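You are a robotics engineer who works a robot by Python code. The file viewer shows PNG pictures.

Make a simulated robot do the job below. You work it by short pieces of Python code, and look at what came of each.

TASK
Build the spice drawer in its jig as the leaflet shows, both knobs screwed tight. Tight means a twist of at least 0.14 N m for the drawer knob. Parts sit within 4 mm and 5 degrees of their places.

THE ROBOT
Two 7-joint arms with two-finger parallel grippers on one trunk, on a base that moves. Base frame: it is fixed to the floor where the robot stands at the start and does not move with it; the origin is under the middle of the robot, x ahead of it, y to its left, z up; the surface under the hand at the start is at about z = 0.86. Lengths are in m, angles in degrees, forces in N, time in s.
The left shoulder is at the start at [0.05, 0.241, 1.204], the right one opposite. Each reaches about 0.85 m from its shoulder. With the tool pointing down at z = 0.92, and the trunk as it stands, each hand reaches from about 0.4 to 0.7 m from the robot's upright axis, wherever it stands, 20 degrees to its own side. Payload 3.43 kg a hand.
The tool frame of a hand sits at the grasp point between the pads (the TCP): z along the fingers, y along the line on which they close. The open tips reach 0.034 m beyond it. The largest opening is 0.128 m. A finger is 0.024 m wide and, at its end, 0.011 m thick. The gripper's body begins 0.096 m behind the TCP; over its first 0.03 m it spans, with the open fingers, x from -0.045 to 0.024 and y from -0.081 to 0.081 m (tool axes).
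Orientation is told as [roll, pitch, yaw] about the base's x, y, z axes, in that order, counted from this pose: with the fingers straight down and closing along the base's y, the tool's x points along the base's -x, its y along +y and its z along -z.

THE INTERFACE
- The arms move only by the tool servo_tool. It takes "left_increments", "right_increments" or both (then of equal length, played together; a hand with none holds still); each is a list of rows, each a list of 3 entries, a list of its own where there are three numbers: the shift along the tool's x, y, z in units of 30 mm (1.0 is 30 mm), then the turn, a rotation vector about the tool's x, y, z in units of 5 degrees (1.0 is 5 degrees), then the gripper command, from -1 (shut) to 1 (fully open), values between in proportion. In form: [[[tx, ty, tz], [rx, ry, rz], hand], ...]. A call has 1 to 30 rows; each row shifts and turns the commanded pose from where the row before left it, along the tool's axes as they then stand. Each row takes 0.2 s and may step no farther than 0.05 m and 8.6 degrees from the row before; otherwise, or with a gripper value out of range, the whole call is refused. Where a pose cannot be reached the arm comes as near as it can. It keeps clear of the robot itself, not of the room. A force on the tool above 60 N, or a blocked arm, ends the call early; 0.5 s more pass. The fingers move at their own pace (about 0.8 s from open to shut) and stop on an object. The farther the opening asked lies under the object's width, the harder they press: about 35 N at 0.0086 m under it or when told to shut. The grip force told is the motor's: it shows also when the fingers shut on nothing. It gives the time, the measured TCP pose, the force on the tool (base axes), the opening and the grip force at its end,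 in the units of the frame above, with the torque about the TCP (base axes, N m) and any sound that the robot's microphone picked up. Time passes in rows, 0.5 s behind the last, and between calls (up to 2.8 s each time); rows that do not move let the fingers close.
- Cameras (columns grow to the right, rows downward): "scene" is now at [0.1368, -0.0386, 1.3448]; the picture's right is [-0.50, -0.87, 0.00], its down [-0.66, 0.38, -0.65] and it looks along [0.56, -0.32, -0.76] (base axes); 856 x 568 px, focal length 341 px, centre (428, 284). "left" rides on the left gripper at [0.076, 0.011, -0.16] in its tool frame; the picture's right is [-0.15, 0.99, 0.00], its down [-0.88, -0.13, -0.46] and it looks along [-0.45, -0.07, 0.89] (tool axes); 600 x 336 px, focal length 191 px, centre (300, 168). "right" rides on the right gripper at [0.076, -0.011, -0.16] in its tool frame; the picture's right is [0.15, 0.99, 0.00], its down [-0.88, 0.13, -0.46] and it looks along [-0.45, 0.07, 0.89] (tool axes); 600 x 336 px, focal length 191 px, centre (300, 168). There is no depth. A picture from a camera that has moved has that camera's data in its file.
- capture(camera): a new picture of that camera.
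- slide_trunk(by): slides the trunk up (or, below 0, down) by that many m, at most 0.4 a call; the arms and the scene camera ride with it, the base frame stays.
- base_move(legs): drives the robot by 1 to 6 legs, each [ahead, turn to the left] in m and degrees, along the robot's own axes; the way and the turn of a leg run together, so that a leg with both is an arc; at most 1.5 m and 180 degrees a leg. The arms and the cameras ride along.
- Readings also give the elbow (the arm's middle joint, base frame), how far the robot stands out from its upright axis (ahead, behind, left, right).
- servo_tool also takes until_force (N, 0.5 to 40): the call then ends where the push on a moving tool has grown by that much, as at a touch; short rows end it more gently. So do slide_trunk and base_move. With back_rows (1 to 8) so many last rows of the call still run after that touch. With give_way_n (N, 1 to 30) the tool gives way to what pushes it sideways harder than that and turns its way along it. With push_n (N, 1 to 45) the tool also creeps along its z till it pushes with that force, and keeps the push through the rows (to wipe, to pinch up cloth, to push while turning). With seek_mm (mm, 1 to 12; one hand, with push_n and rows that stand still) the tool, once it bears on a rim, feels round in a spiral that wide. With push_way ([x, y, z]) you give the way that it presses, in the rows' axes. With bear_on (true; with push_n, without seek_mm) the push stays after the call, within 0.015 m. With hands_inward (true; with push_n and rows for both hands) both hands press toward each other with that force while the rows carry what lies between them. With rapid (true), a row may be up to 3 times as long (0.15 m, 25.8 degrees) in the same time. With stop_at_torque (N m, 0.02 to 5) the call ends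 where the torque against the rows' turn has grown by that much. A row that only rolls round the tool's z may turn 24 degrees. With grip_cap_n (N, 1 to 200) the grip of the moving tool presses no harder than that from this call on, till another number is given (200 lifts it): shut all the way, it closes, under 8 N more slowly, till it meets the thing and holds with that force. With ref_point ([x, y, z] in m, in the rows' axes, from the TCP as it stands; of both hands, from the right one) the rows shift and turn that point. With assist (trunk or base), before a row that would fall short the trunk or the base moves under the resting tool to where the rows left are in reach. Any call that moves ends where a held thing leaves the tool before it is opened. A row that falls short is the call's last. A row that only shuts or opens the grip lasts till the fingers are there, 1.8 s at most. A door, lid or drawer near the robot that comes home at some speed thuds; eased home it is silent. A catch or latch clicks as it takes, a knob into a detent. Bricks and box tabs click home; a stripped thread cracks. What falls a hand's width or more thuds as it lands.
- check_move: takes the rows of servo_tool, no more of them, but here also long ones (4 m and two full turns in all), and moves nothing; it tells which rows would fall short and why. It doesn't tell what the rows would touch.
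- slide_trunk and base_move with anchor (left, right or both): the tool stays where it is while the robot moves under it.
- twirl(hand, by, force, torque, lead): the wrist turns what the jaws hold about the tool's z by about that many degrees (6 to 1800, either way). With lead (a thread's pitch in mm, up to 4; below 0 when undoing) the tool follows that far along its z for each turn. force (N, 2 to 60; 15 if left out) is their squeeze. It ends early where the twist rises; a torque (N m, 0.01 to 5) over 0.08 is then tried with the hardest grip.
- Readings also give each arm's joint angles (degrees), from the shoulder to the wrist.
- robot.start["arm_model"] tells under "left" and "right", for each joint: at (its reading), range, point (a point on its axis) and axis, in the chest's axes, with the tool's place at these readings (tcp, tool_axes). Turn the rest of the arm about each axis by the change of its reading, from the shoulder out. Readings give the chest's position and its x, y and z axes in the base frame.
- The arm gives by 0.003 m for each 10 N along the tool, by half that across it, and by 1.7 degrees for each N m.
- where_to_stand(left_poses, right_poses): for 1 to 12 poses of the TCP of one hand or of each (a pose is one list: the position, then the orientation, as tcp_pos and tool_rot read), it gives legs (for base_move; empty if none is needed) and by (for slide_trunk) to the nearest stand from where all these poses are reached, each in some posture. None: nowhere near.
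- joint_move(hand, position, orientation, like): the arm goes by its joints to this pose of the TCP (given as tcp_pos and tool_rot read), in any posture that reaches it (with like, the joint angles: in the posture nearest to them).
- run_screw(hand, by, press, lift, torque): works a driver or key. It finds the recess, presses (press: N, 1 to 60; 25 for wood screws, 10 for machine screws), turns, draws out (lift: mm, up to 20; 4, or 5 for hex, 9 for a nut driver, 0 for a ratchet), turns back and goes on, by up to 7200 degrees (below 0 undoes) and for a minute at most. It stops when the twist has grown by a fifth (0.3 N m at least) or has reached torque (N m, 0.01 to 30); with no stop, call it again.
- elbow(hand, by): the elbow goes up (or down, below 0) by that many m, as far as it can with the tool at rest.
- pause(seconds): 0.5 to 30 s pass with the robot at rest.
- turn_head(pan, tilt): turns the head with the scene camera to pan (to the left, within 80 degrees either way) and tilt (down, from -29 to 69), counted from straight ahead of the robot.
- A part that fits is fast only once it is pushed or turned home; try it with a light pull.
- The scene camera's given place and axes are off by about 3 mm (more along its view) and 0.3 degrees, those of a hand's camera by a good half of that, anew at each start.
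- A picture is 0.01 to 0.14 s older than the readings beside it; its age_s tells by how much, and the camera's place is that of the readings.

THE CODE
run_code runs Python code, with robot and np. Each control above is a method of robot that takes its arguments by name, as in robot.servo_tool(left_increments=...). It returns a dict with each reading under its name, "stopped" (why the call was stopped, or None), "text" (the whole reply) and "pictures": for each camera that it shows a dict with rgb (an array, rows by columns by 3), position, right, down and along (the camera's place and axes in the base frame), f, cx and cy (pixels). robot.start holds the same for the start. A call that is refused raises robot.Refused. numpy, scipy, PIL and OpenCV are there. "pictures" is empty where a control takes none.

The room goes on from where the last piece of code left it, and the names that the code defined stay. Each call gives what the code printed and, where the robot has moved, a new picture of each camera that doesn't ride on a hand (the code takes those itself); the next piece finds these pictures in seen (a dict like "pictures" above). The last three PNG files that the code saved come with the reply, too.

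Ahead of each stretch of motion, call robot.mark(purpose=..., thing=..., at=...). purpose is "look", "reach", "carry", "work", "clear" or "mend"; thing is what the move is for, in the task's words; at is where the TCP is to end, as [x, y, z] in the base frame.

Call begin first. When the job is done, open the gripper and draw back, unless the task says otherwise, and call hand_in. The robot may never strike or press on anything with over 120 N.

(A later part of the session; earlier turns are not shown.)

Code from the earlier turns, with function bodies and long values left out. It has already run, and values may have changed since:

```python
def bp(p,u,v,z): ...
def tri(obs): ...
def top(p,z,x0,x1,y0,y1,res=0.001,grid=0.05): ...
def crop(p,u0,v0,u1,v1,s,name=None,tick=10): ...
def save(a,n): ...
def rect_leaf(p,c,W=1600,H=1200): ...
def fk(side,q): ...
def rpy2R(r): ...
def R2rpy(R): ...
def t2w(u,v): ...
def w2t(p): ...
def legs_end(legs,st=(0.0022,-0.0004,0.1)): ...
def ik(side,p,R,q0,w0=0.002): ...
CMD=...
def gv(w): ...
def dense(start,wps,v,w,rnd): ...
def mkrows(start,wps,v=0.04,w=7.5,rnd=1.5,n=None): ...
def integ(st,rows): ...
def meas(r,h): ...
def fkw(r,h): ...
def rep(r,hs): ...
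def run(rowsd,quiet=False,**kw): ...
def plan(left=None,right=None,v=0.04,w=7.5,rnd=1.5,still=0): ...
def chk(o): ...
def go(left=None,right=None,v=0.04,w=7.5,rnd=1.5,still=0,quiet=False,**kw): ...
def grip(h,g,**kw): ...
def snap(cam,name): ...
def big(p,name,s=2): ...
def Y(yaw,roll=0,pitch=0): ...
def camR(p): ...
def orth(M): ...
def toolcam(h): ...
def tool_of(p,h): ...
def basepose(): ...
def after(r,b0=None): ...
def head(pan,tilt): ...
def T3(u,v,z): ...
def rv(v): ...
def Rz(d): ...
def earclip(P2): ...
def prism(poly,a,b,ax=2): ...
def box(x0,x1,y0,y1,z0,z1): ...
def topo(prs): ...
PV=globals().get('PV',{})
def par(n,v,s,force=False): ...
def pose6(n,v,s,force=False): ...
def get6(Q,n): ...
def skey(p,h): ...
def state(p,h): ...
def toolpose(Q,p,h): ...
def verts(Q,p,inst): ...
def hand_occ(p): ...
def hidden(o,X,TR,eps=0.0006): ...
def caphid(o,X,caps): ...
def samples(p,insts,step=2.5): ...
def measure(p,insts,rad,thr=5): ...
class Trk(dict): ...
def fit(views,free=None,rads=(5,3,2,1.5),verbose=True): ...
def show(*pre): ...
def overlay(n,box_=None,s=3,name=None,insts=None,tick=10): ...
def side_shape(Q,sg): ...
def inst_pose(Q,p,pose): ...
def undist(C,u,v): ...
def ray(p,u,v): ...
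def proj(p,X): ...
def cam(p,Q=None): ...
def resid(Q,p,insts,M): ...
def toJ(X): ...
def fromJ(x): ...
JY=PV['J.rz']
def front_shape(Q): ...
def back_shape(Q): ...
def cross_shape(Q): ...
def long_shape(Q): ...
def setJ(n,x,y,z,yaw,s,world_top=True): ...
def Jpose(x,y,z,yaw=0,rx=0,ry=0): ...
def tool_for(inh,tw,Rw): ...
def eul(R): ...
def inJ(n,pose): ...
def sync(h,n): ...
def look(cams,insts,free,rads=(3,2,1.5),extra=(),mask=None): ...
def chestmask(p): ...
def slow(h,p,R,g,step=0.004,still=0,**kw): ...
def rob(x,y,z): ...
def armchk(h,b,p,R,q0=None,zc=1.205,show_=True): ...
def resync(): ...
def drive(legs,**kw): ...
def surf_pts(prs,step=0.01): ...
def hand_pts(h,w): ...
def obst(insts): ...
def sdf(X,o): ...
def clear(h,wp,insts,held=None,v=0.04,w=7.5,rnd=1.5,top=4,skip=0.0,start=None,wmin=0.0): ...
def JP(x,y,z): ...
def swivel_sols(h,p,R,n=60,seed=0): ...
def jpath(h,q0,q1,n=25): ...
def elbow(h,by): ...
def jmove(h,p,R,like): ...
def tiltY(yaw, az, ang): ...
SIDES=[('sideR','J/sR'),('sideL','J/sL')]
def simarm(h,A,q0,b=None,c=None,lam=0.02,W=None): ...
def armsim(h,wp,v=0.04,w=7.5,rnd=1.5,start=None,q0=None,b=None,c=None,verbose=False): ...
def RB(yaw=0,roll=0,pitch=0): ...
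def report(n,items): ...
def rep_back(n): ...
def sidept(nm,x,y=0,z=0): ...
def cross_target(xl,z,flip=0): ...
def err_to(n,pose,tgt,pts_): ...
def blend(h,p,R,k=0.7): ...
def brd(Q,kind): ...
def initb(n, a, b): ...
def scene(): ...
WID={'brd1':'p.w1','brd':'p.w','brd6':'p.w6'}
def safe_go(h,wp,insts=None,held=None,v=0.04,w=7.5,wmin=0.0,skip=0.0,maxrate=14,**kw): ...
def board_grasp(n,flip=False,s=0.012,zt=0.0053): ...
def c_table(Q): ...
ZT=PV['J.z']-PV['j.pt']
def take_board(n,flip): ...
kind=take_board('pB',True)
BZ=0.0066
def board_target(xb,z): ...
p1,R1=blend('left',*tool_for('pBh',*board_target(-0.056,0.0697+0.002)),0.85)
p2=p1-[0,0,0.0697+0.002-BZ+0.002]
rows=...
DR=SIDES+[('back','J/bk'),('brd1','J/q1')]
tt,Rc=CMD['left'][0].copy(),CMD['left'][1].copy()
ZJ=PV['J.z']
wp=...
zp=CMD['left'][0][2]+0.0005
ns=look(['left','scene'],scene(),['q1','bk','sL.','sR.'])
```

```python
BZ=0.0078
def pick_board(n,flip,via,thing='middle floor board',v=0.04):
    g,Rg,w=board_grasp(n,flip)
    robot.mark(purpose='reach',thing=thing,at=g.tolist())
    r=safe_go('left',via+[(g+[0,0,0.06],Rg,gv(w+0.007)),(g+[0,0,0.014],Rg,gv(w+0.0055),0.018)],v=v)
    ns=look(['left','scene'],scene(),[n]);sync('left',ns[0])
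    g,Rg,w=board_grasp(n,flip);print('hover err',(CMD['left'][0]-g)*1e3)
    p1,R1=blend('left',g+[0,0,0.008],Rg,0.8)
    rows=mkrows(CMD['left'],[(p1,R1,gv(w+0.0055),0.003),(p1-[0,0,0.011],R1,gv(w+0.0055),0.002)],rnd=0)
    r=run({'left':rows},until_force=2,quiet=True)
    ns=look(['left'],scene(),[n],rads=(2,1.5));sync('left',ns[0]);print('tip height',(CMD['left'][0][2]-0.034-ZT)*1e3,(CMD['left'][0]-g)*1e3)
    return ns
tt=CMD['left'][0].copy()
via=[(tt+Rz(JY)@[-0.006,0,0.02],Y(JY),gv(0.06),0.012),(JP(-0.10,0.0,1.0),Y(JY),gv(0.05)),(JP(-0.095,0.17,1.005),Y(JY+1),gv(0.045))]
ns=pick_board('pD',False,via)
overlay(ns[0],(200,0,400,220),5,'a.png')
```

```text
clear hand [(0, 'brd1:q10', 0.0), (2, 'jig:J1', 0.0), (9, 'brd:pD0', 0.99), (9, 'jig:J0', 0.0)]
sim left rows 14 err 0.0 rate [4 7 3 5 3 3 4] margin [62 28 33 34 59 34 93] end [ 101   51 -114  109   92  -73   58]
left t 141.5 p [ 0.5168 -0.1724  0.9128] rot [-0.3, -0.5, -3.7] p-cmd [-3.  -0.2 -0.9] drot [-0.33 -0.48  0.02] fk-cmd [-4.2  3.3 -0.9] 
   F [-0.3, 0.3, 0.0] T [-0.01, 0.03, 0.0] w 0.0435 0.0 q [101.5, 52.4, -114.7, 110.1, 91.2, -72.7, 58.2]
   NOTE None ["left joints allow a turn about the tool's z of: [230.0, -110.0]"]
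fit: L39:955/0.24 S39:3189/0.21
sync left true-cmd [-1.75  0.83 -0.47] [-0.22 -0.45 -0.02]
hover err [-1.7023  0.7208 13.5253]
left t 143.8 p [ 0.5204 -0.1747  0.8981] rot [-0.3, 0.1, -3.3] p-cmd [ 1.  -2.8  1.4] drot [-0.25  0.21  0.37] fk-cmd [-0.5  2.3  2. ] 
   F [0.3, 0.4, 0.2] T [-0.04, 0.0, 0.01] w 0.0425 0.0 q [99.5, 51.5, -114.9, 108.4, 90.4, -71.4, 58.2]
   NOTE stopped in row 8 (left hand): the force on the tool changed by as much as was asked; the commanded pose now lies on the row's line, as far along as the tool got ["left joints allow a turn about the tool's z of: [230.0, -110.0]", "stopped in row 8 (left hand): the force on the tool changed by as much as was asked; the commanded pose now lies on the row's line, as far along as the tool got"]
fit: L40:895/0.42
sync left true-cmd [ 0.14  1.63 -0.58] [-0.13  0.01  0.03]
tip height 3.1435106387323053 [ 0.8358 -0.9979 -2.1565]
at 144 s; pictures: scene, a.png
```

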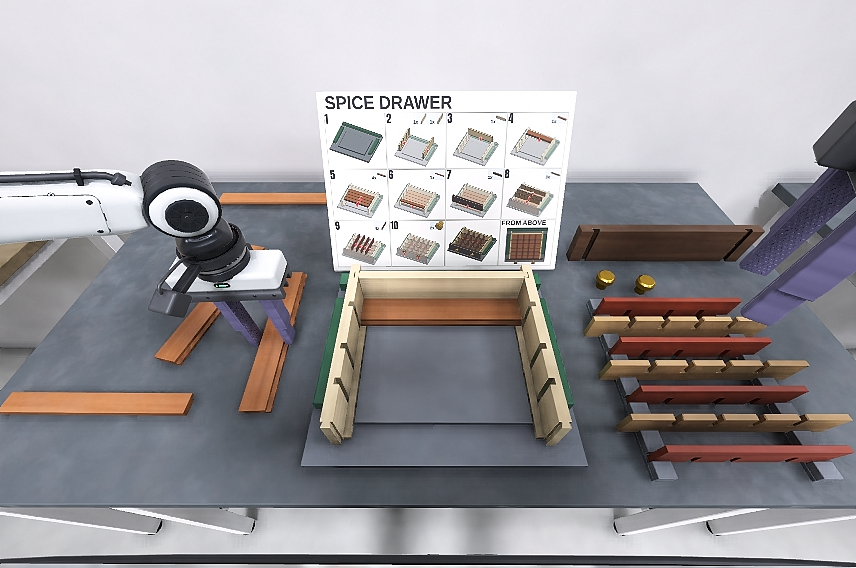

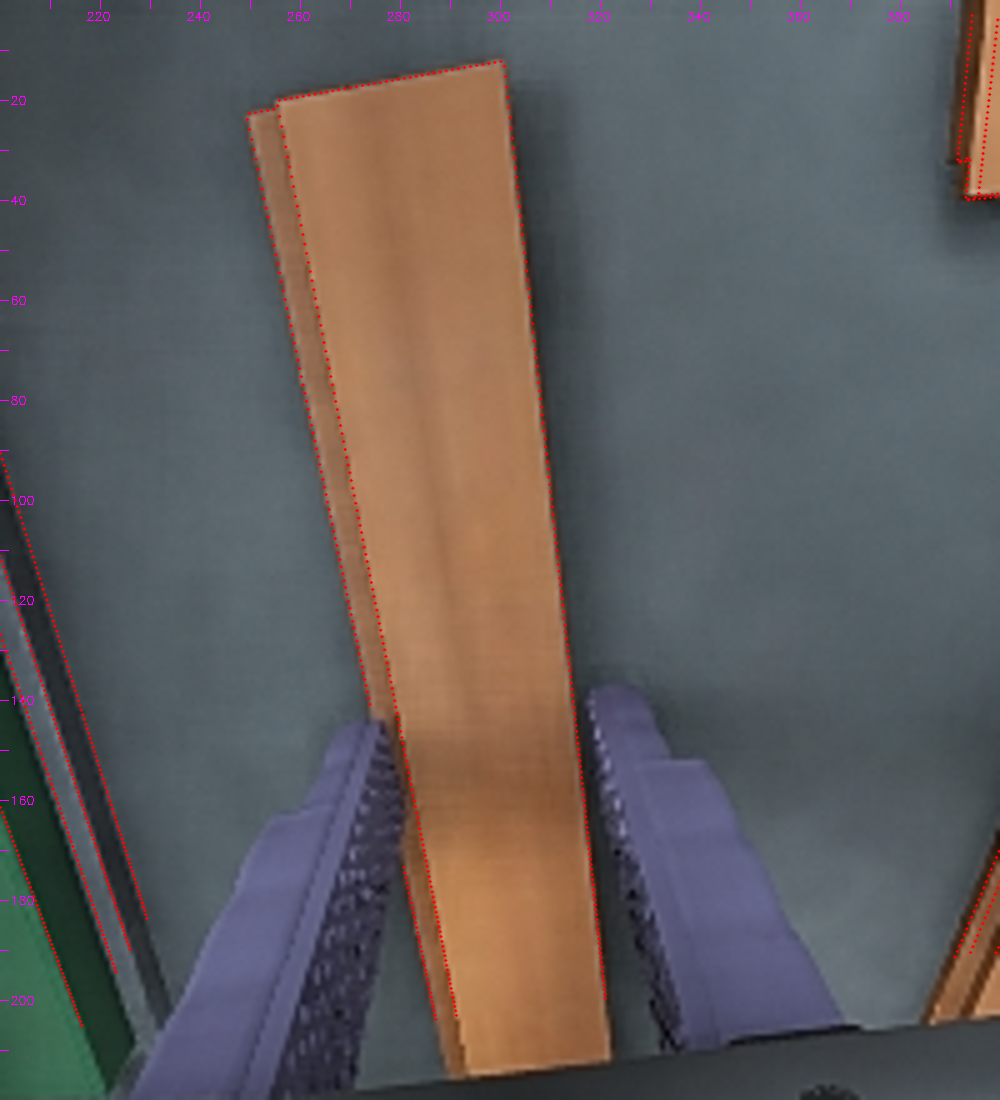

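```python
def carry_board(n,flip,via,xb,thing='middle floor board',v=0.04):
    kind=take_board(n,flip)
    pt,Rt=tool_for(n+'h',*board_target(xb,0.0697+0.005));tt=CMD['left'][0]
    robot.mark(purpose='carry',thing=thing,at=(pt-[0,0,0.062]).tolist())
    wp=[(tt+[0,0,0.04],CMD['left'][1],-1,0.02)]+via+[(pt+[0,0,0.025],Rt,-1),(pt,Rt,-1,0.012)]
    r=safe_go('left',wp,held=(kind,n+'h'),wmin=0.036,skip=0.1,v=v)
    return kind
def lower_board(n,kind,xb):
    ns=look(['left','scene'],scene()+[(kind,'left/'+n+'h')],[n+'h'],rads=(4,3,2,1.5));sync('left',ns[0]);show(n+'h')
    e=err_to(ns[0],'left/'+n+'h',board_target(xb,0.0697),[[0,0.129,0],[0,-0.129,0]])
    p1,R1=blend('left',*tool_for(n+'h',*board_target(xb,0.0697+0.002)),0.85)
    p2=p1-[0,0,0.0697+0.002-(BZ+0.005+0.004)]
    rows=mkrows(CMD['left'],[(p1,R1,-1,0.002),(p1-[0,0,0.006],R1,-1,0.003),(p2,R1,-1,0.005)],rnd=0)
    r=run({'left':rows},until_force=2,quiet=True)
    n2=look(['left','scene'],scene()+[(kind,'left/'+n+'h')],[n+'h'],rads=(3,2,1.5),extra=ns);sync('left',n2[0]);show(n+'h')
    e=err_to(n2[0],'left/'+n+'h',board_target(xb,BZ+0.005),[[0,0.129,0],[0,-0.129,0]])
    return n2
xb=PV['q1.x']-PV['p.w1']-0.0007
kind=carry_board('pD',False,[(JP(-0.10,0.22,1.015),Y(-25),-1),(JP(-0.095,0.06,1.02),Y(-80),-1)],xb)
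ns=lower_board('pD',kind,xb)
overlay(ns[0],(200,0,400,220),5,'a.png');overlay(ns[1],(325,255,555,385),6,'b.png')
```

```text
width 0.0357 expected 0.0364 35.4 [-1.1, -0.6, -1.1]
in hand [ 11.78    18.1553 -36.9859]
clear hand [(24, 'table:TB0', 0.0), (33, 'back:bk0', 0.99), (40, 'sideL:sL0', 0.36), (60, 'jig:J0', 0.0)]
clear part [(5, 'sideL:sL0', 0.99), (5, 'sideR:sR0', 0.99), (19, 'table:TB0', 0.0), (34, 'back:bk0', 0.28)]
sim left rows 18 err 0.0 rate [2 4 2 4 3 3 7] margin [ 60  33  32  34  60  30 114] end [ 101   10 -100   89  101  -82  -13]
left t 148.8 p [ 0.495  -0.4297  0.9846] rot [0.4, 0.3, -96.0] p-cmd [-2.  -1.  -1.9] drot [ 0.26 -0.43 -0.17] fk-cmd [-1.9  2.6 -2.4] 
   F [0.0, 0.1, 0.1] T [0.02, 0.02, 0.01] w 0.0357 35.3 q [101.3, 10.2, -100.2, 90.4, 100.8, -82.2, -11.7]
   NOTE None ["left joints allow a turn about the tool's z of: [160.0, -210.0]"]
fit: L41:833/0.18 S41:3101/0.18
sync left true-cmd [-2.61  0.41 -1.29] [ 0.24 -0.38 -0.22]
pDh .x=11.3(0.1) .y=18.4(0.1) .z=-38.4(0.3) .rx=-0.11(0.18) .ry=-0.21(0.64) .rz=89.73(0.08)
err mm [[-1.15, 0.73, 4.73], [-3.37, 0.74, 3.95]] rot [ 0.17 -0.56 -0.49]
fit: L42:856/0.23 S42:2934/0.19 L41:833/0.18 S41:3101/0.18
sync left true-cmd [ 0.45 -0.58 -0.2 ] [0.15 0.08 0.07]
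pDh .x=11.4(0.1) .y=18.4(0.1) .z=-38.4(0.2) .rx=-0.17(0.14) .ry=-0.25(0.55) .rz=89.72(0.06)
err mm [[0.15, -0.35, 4.02], [0.05, -0.35, 3.55]] rot [ 0.1  -0.04 -0.02]
at 152 s; pictures: scene, a.png, b.png
```

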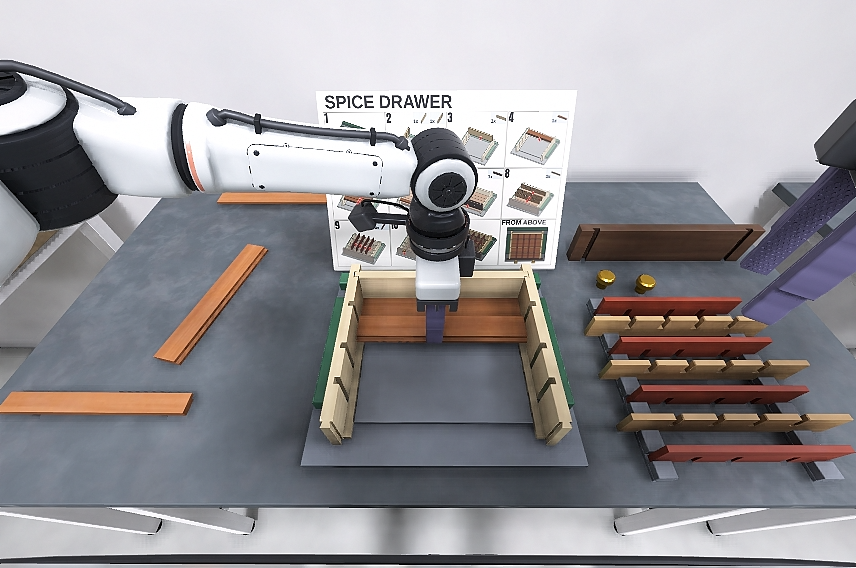

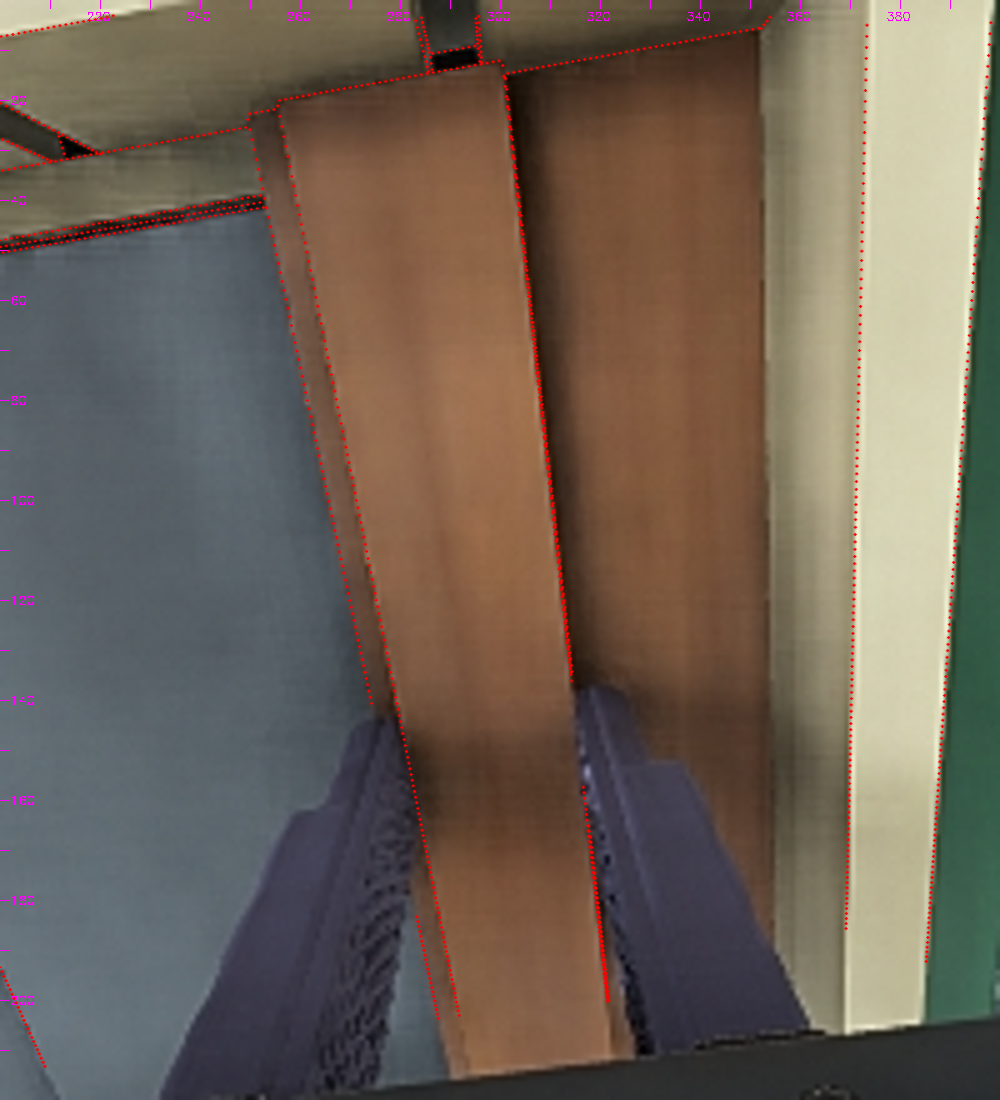

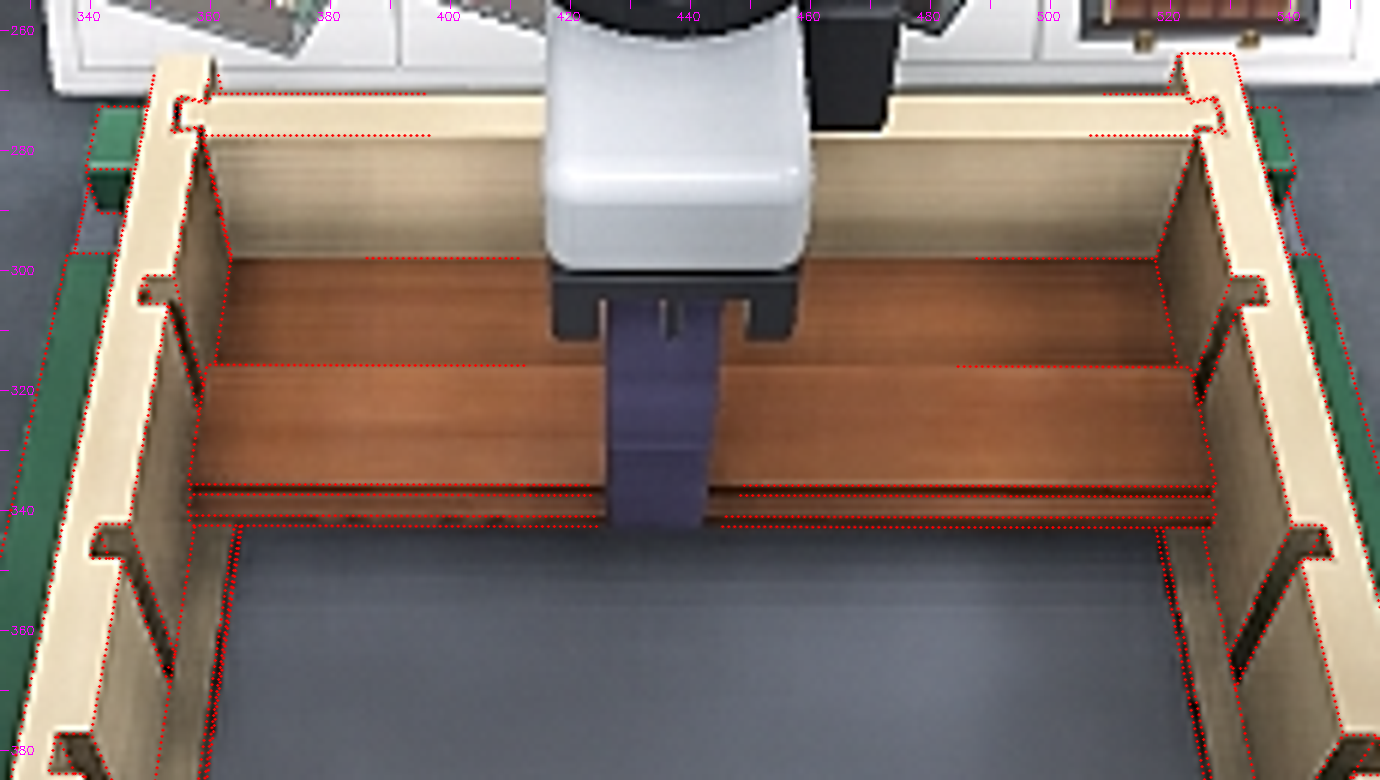

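```python
def seat_board(n,kind,xb,q):
    p1,R1=blend('left',*tool_for(n+'h',*board_target(xb,BZ+0.005-0.002)),0.7)
    p0=CMD['left'][0];pm=np.r_[p1[:2],p0[2]-0.0015]
    rows=mkrows(CMD['left'],[(pm,R1,-1,0.001),(p1,R1,-1,0.0012)],rnd=0)+[[[0,0,0],[0,0,0],-1]]
    r=run({'left':rows},until_force=1.5,quiet=True)
    ns=look(['left','scene'],scene()+[(kind,'left/'+n+'h')],[],rads=(2,1.5));sync('left',ns[0])
    e=err_to(ns[0],'left/'+n+'h',board_target(xb,BZ+0.005),[[0,0.129,0],[0,-0.129,0]])
    return e
def drop_board(n,kind,xb,q):
    r=grip('left',gv(PV[WID[kind]]+0.006),quiet=True);print(r['left_force'],r['left_grip_width'],[l for l in r['text'].split('\n') if 'sound' in l])
    pose6(q,[xb,0,BZ,0,0,0],[.002,.001,.002,.5,2,.5],True);DR.append((kind,'J/'+q))
    ns=look(['left','scene'],scene(),[q],rads=(3,2,1.5));sync('left',ns[0]);show(q)
    overlay(ns[0],(200,0,400,220),5,'a.png');overlay(ns[1],(325,285,555,445),6,'b.png');return ns
e=seat_board('pD',kind,xb,'q2')
if np.abs(e[:,0]).max()<0.65 and abs(e[:,2].mean())<1.5: ns=drop_board('pD',kind,xb,'q2')
```

```text
left t 153.8 p [ 0.4978 -0.4295  0.924 ] rot [-0.1, 0.3, -95.6] p-cmd [ 0.9 -0.   1.9] drot [ 0.08 -0.15 -0.05] fk-cmd [0.  2.8 1.3] 
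   F [-0.2, 0.6, 0.8] T [-0.03, -0.05, -0.04] w 0.0357 35.6 q [94.9, 9.3, -103.6, 88.9, 95.4, -77.7, -11.3]
   NOTE stopped in row 6 (left hand): the force on the tool changed by as much as was asked; the commanded pose now lies on the row's line, as far along as the tool got ["left joints allow a turn about the tool's z of: [160.0, -210.0]", "stopped in row 6 (left hand): the force on the tool changed by as much as was asked; the commanded pose now lies on the row's line, as far along as the tool got"]
fit: L43:814/0.26 S43:2927/0.20
sync left true-cmd [-1.64  0.8   0.14] [-0.03  0.12  0.02]
err mm [[-0.67, 0.6, 0.22], [-0.83, 0.6, -0.16]] rot [ 0.08 -0.04 -0.04]
at 154 s; pictures: scene
```

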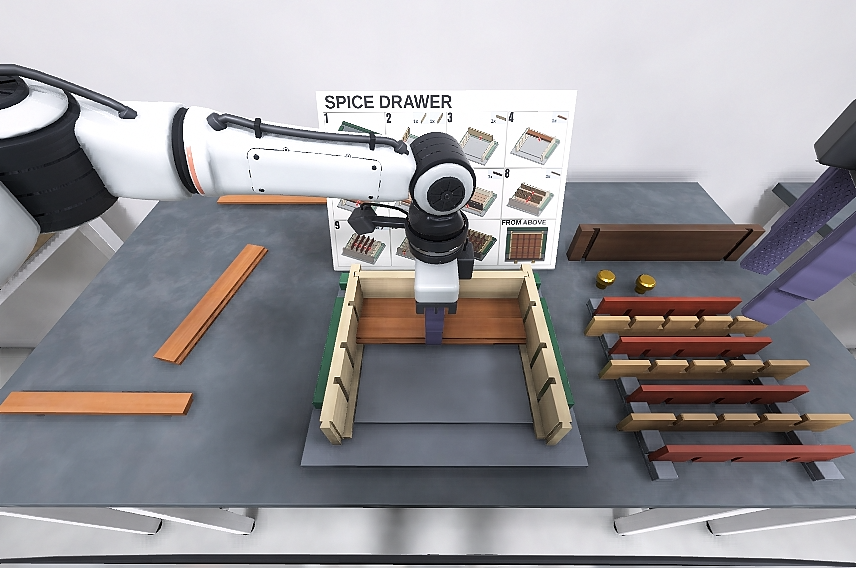

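```python
ns=drop_board('pD',kind,xb-0.0007,'q2')
```

```text
[0.8, 0.1, -0.4] 0.0426 []
fit: L44:770/0.23 S44:2939/0.18
sync left true-cmd [-0.08  0.03  0.04] [-0.02 -0.01 -0.01]
q2 .x=-73.9(0.2) .y=0.6(0.2) .z=9.7(0.5) .rx=-0.12(0.25) .ry=-0.96(1.05) .rz=0.04(0.10)
at 155 s; pictures: scene, a.png, b.png
```

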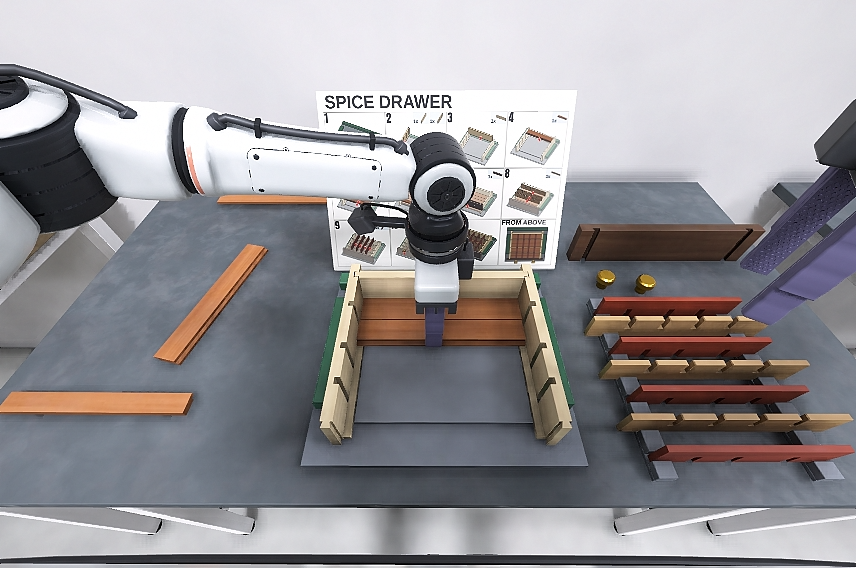

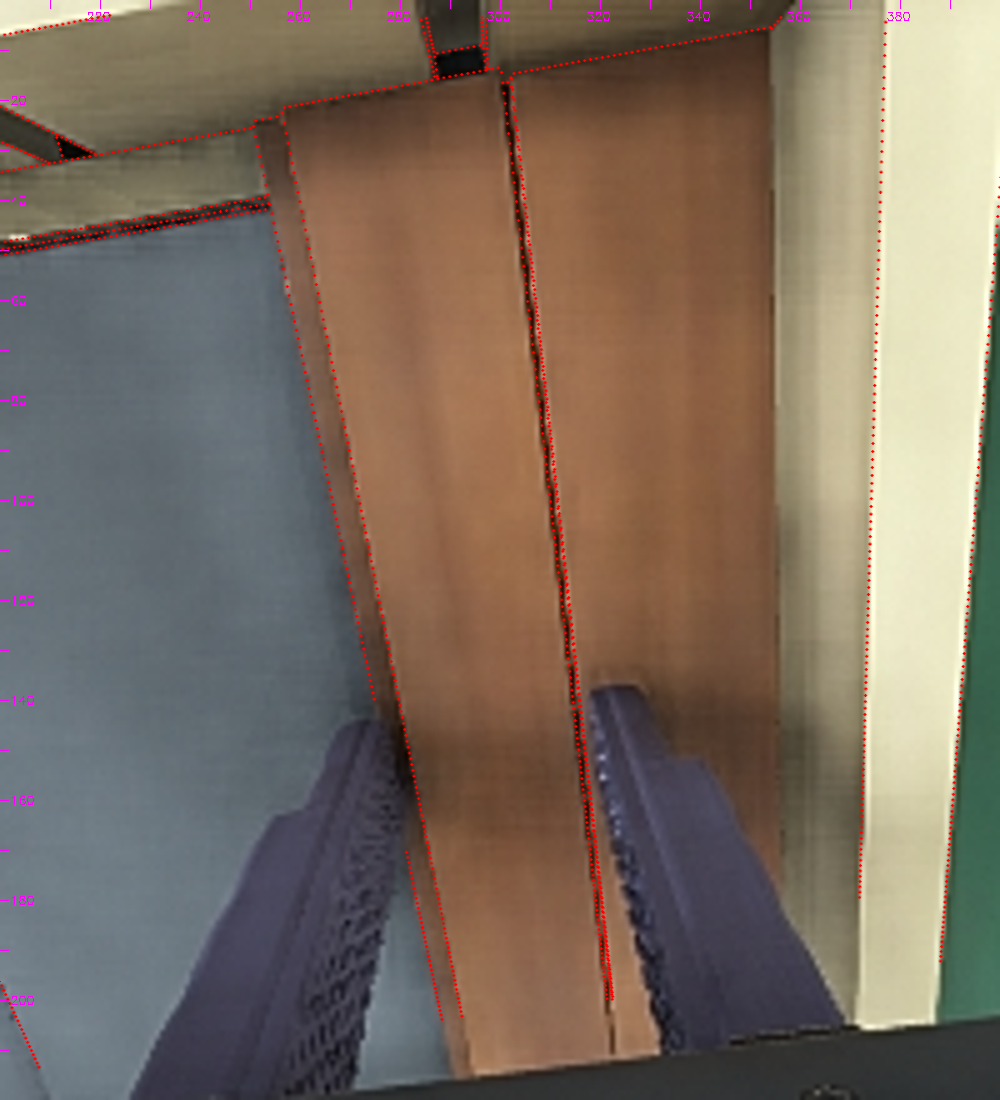

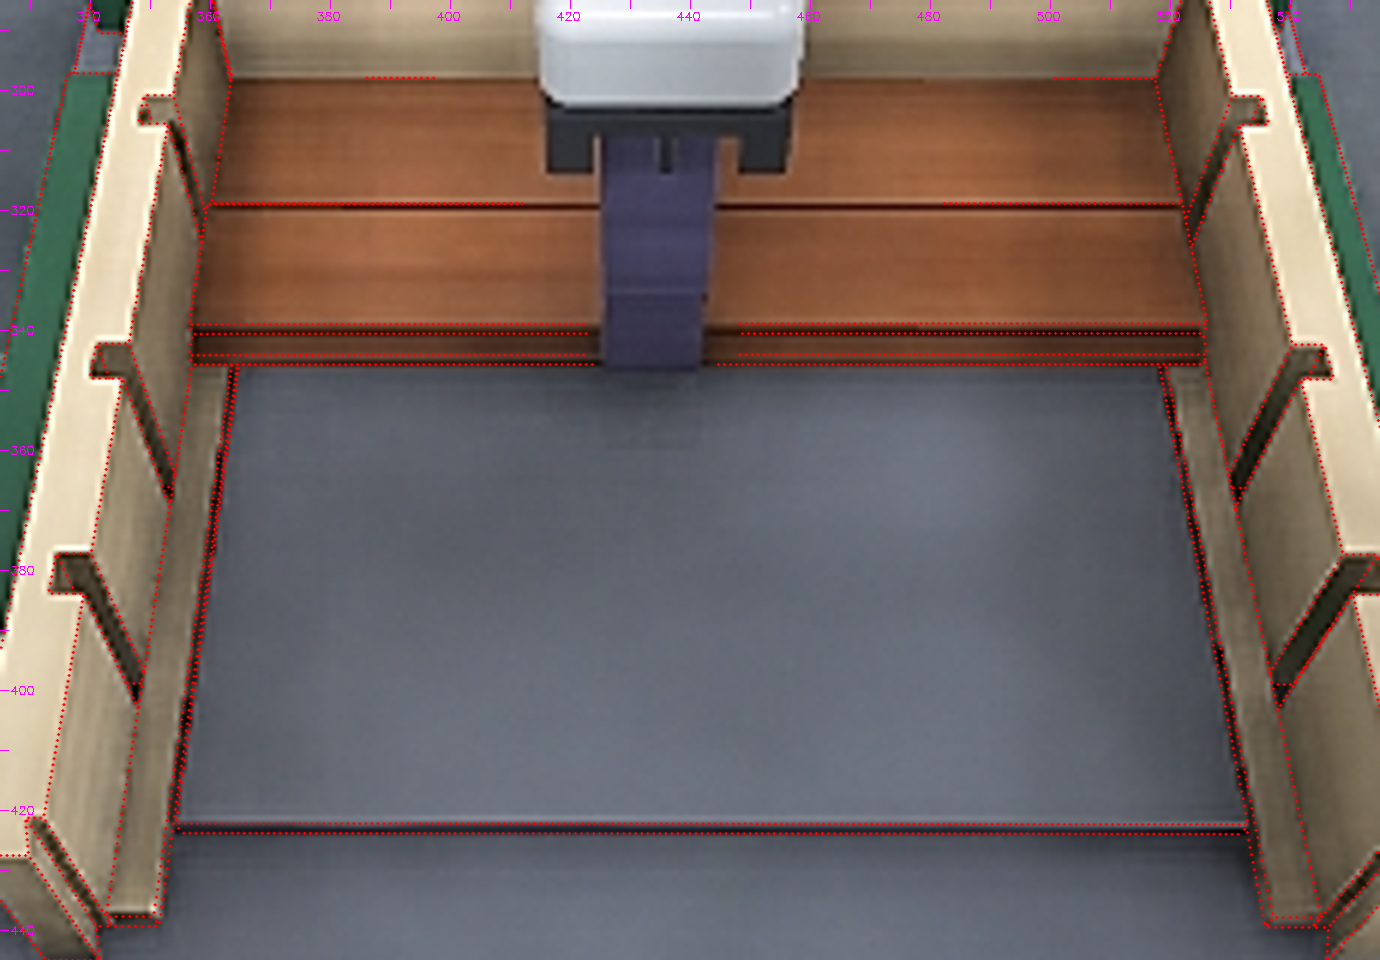

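```python
def flat(q,ns):
    pose6(q,[PV[q+'.x'],PV[q+'.y'],0.008,0,0,PV[q+'.rz']],[.002,.001,0,0,0,.5],True);fit(ns,free=[q],rads=(2,1.5));show(q)
flat('q2',ns);BZ=0.008
def out_of_drawer(yaw2):
    tt,Rc=CMD['left'][0].copy(),CMD['left'][1].copy();x=toJ(tt)[0];g=CMD['left'][2]
    return [(tt+[0,0,0.03],Rc,g,0.015),(JP(x,0.02,1.0),Y(JY-85),g),(JP((x-0.05)/2,0.19,1.005),Y(yaw2),g)]
ns=pick_board('pC',False,out_of_drawer(-55))
overlay(ns[0],(200,0,400,220),5,'a.png')
```

```text
fit: L44:779/0.24 S44:2910/0.18
q2 .x=-74.3(0.1) .y=0.8(0.1) .z=8.0(0.5) .rx=0.00(0.25) .ry=0.00(1.05) .rz=0.00(0.12)
clear hand [(0, 'brd1:q10', 0.0), (0, 'brd:q20', 0.0), (10, 'brd:pC0', 0.99), (11, 'jig:J1', 0.0)]
sim left rows 18 err 0.0 rate [3 6 2 5 3 3 5] margin [ 65  32  37  42  62  31 159] end [  97   56 -110   83   96  -76   13]
left t 158.4 p [ 0.6115 -0.0507  0.9129] rot [-0.2, 0.2, -19.1] p-cmd [ 3.   0.2 -0.8] drot [-0.12  0.25 -0.03] fk-cmd [-0.   4.4  0. ] 
   F [-0.2, 0.3, 0.5] T [-0.02, -0.02, -0.02] w 0.0426 0.0 q [97.0, 55.9, -109.9, 83.1, 95.8, -76.7, 12.6]
   NOTE None ["left joints allow a turn about the tool's z of: [180.0, -160.0]"]
fit: L45:831/0.28 S45:3182/0.19
sync left true-cmd [ 2.29  1.2  -0.53] [ 0.05  0.16 -0.07]
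hover err [ 2.2885  0.9122 13.4656]
left t 160.6 p [ 0.6073 -0.0533  0.8987] rot [-0.2, 0.1, -19.1] p-cmd [-1.7 -2.8  2. ] drot [-0.17  0.13 -0.03] fk-cmd [-3.6  1.9  2.5] 
   F [-0.5, 0.7, 1.3] T [-0.02, -0.01, -0.03] w 0.0426 0.0 q [95.3, 55.9, -110.0, 83.6, 94.9, -75.0, 13.3]
   NOTE stopped in row 8 (left hand): the force on the tool changed by as much as was asked; the commanded pose now lies on the row's line, as far along as the tool got ["left joints allow a turn about the tool's z of: [180.0, -160.0]", "stopped in row 8 (left hand): the force on the tool changed by as much as was asked; the commanded pose now lies on the row's line, as far along as the tool got"]
fit: L46:767/0.29
sync left true-cmd [0.15 1.47 0.15] [ 0.15 -0.08 -0.01]
tip height 4.473347488564539 [-1.0736 -1.1794 -0.8267]
at 161 s; pictures: scene, a.png
```

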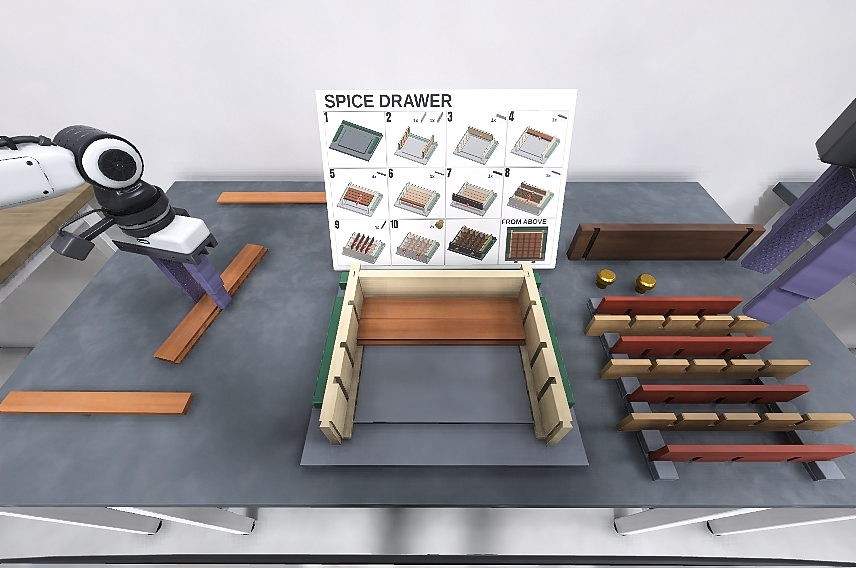

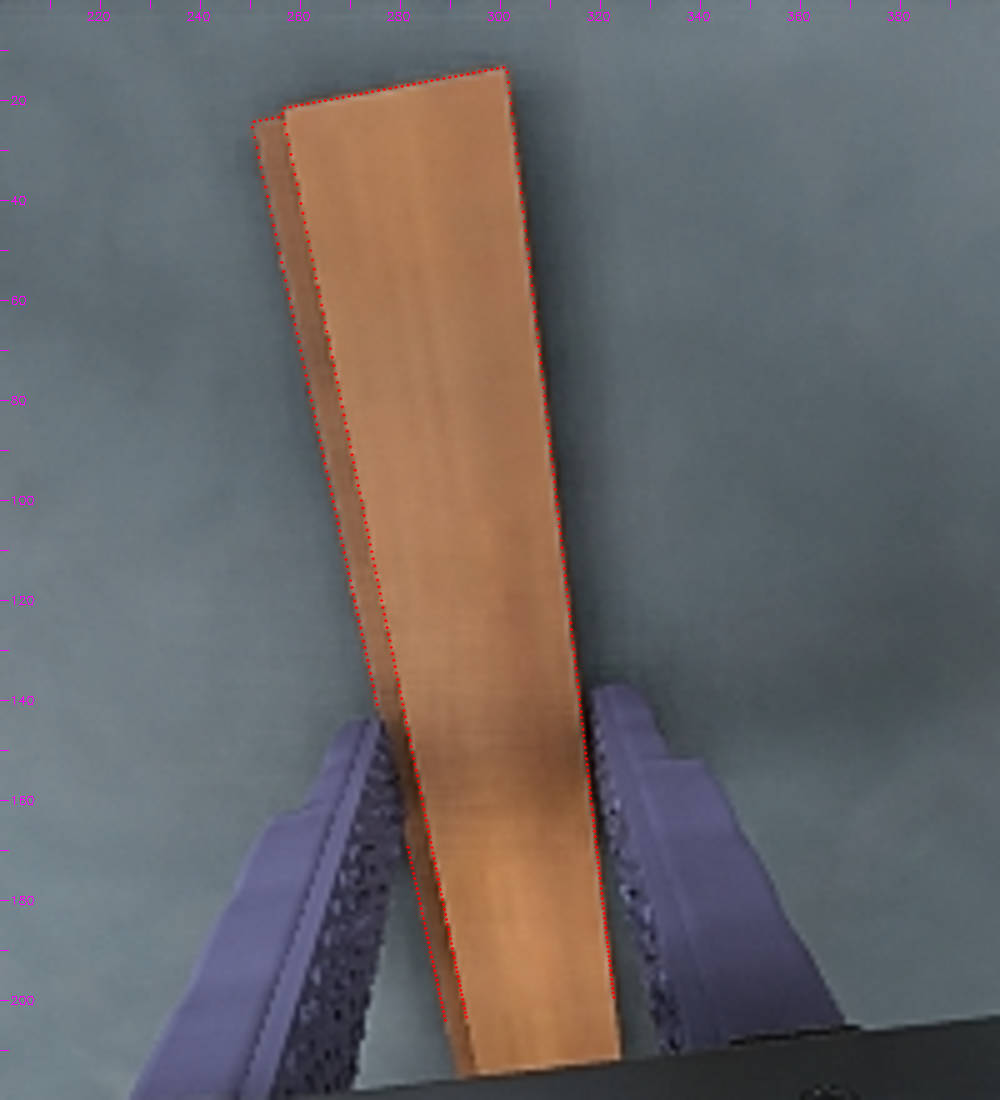

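```python
xb=PV['q2.x']-PV['p.w']-0.0006
kind=carry_board('pC',False,[(JP(-0.06,0.30,1.012),Y(-40),-1),(JP(-0.12,0.08,1.02),Y(-82),-1)],xb)
ns=lower_board('pC',kind,xb)
e=seat_board('pC',kind,xb,'q3')
if e[:,0].max()<0.45 and e[:,0].min()>-1.1 and abs(e[:,2].mean())<1.5: ns=drop_board('pC',kind,xb+e[:,0].mean()/1e3,'q3');flat('q3',ns)
```

```text
width 0.0353 expected 0.0364 35.2 [0.0, 0.2, -0.2]
in hand [ 12.2914  19.707  -38.4453]
clear hand [(21, 'table:TB0', 0.0), (40, 'sideL:sL0', 0.51), (59, 'back:bk0', 0.57), (62, 'brd:q20', 0.99)]
clear part [(5, 'sideL:sL0', 0.99), (5, 'sideR:sR0', 0.99), (16, 'table:TB0', 0.0), (33, 'back:bk0', 0.41)]
sim left rows 16 err 0.0 rate [3 6 2 6 2 3 5] margin [ 63  34  37  38  61  28 159] end [101  11 -99  98 100 -82  -5]
left t 165.7 p [ 0.46   -0.4254  0.9866] rot [0.2, -0.3, -95.9] p-cmd [ 0.8 -1.1  0.1] drot [-0.32 -0.17 -0.07] fk-cmd [ 2.   1.6 -0.6] 
   F [0.2, 0.1, -0.4] T [0.04, 0.02, 0.02] w 0.0353 34.8 q [101.7, 11.9, -98.6, 98.1, 100.4, -82.1, -5.4]
   NOTE None ["left joints allow a turn about the tool's z of: [160.0, -180.0]"]
fit: L47:737/0.19 S47:2965/0.19
sync left true-cmd [ 1.29 -1.05 -0.16] [-0.32 -0.13 -0.14]
pCh .x=12.2(0.1) .y=18.4(0.1) .z=-38.7(0.3) .rx=0.03(0.17) .ry=-0.06(0.63) .rz=90.08(0.07)
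err mm [[1.76, -1.05, 4.62], [1.49, -1.04, 5.88]] rot [-0.28 -0.22 -0.06]
fit: L48:713/0.21 S48:2838/0.19 L47:736/0.19 S47:2965/0.19
sync left true-cmd [-0.45  0.64  1.17] [0.11 0.06 0.29]
pCh .x=12.1(0.1) .y=18.4(0.1) .z=-38.7(0.2) .rx=-0.01(0.14) .ry=0.30(0.55) .rz=90.07(0.05)
err mm [[-0.88, 0.69, 5.2], [0.34, 0.7, 5.1]] rot [0.02 0.4  0.27]
left t 171.0 p [ 0.4598 -0.4261  0.9239] rot [0.0, 0.0, -95.6] p-cmd [ 1.  -1.8  1.5] drot [-0.    0.19  0.22] fk-cmd [0.7 2.3 1.2] 
   F [-0.1, -0.1, -0.4] T [0.02, -0.01, 0.03] w 0.0353 35.1 q [95.4, 11.0, -102.9, 97.8, 93.8, -77.6, -3.9]
   NOTE stopped in row 8 (left hand): the force on the tool changed by as much as was asked; the commanded pose now lies on the row's line, as far along as the tool got ["left joints allow a turn about the tool's z of: [160.0, -200.0]", "stopped in row 8 (left hand): the force on the tool changed by as much as was asked; the commanded pose now lies on the row's line, as far along as the tool got"]
fit: L49:677/0.25 S49:2809/0.18
sync left true-cmd [-1.05  1.63  0.21] [ 0.03  0.05 -0.04]
err mm [[-0.84, 0.07, -0.4], [0.33, 0.08, -0.43]] rot [0.   0.35 0.26]
[0.1, 0.9, 0.2] 0.0426 []
fit: L50:639/0.24 S50:2794/0.18
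sync left true-cmd [-0.09  0.02  0.04] [-0.02 -0.05 -0.02]
q3 .x=-111.3(0.2) .y=1.0(0.3) .z=10.0(0.8) .rx=0.15(0.40) .ry=0.27(1.47) .rz=0.21(0.12)
fit: L50:682/0.29 S50:2809/0.19
q3 .x=-111.2(0.1) .y=1.7(0.2) .z=8.0(0.8) .rx=0.00(0.40) .ry=0.00(1.47) .rz=0.56(0.09)
at 172 s; pictures: scene, a.png, b.png
```

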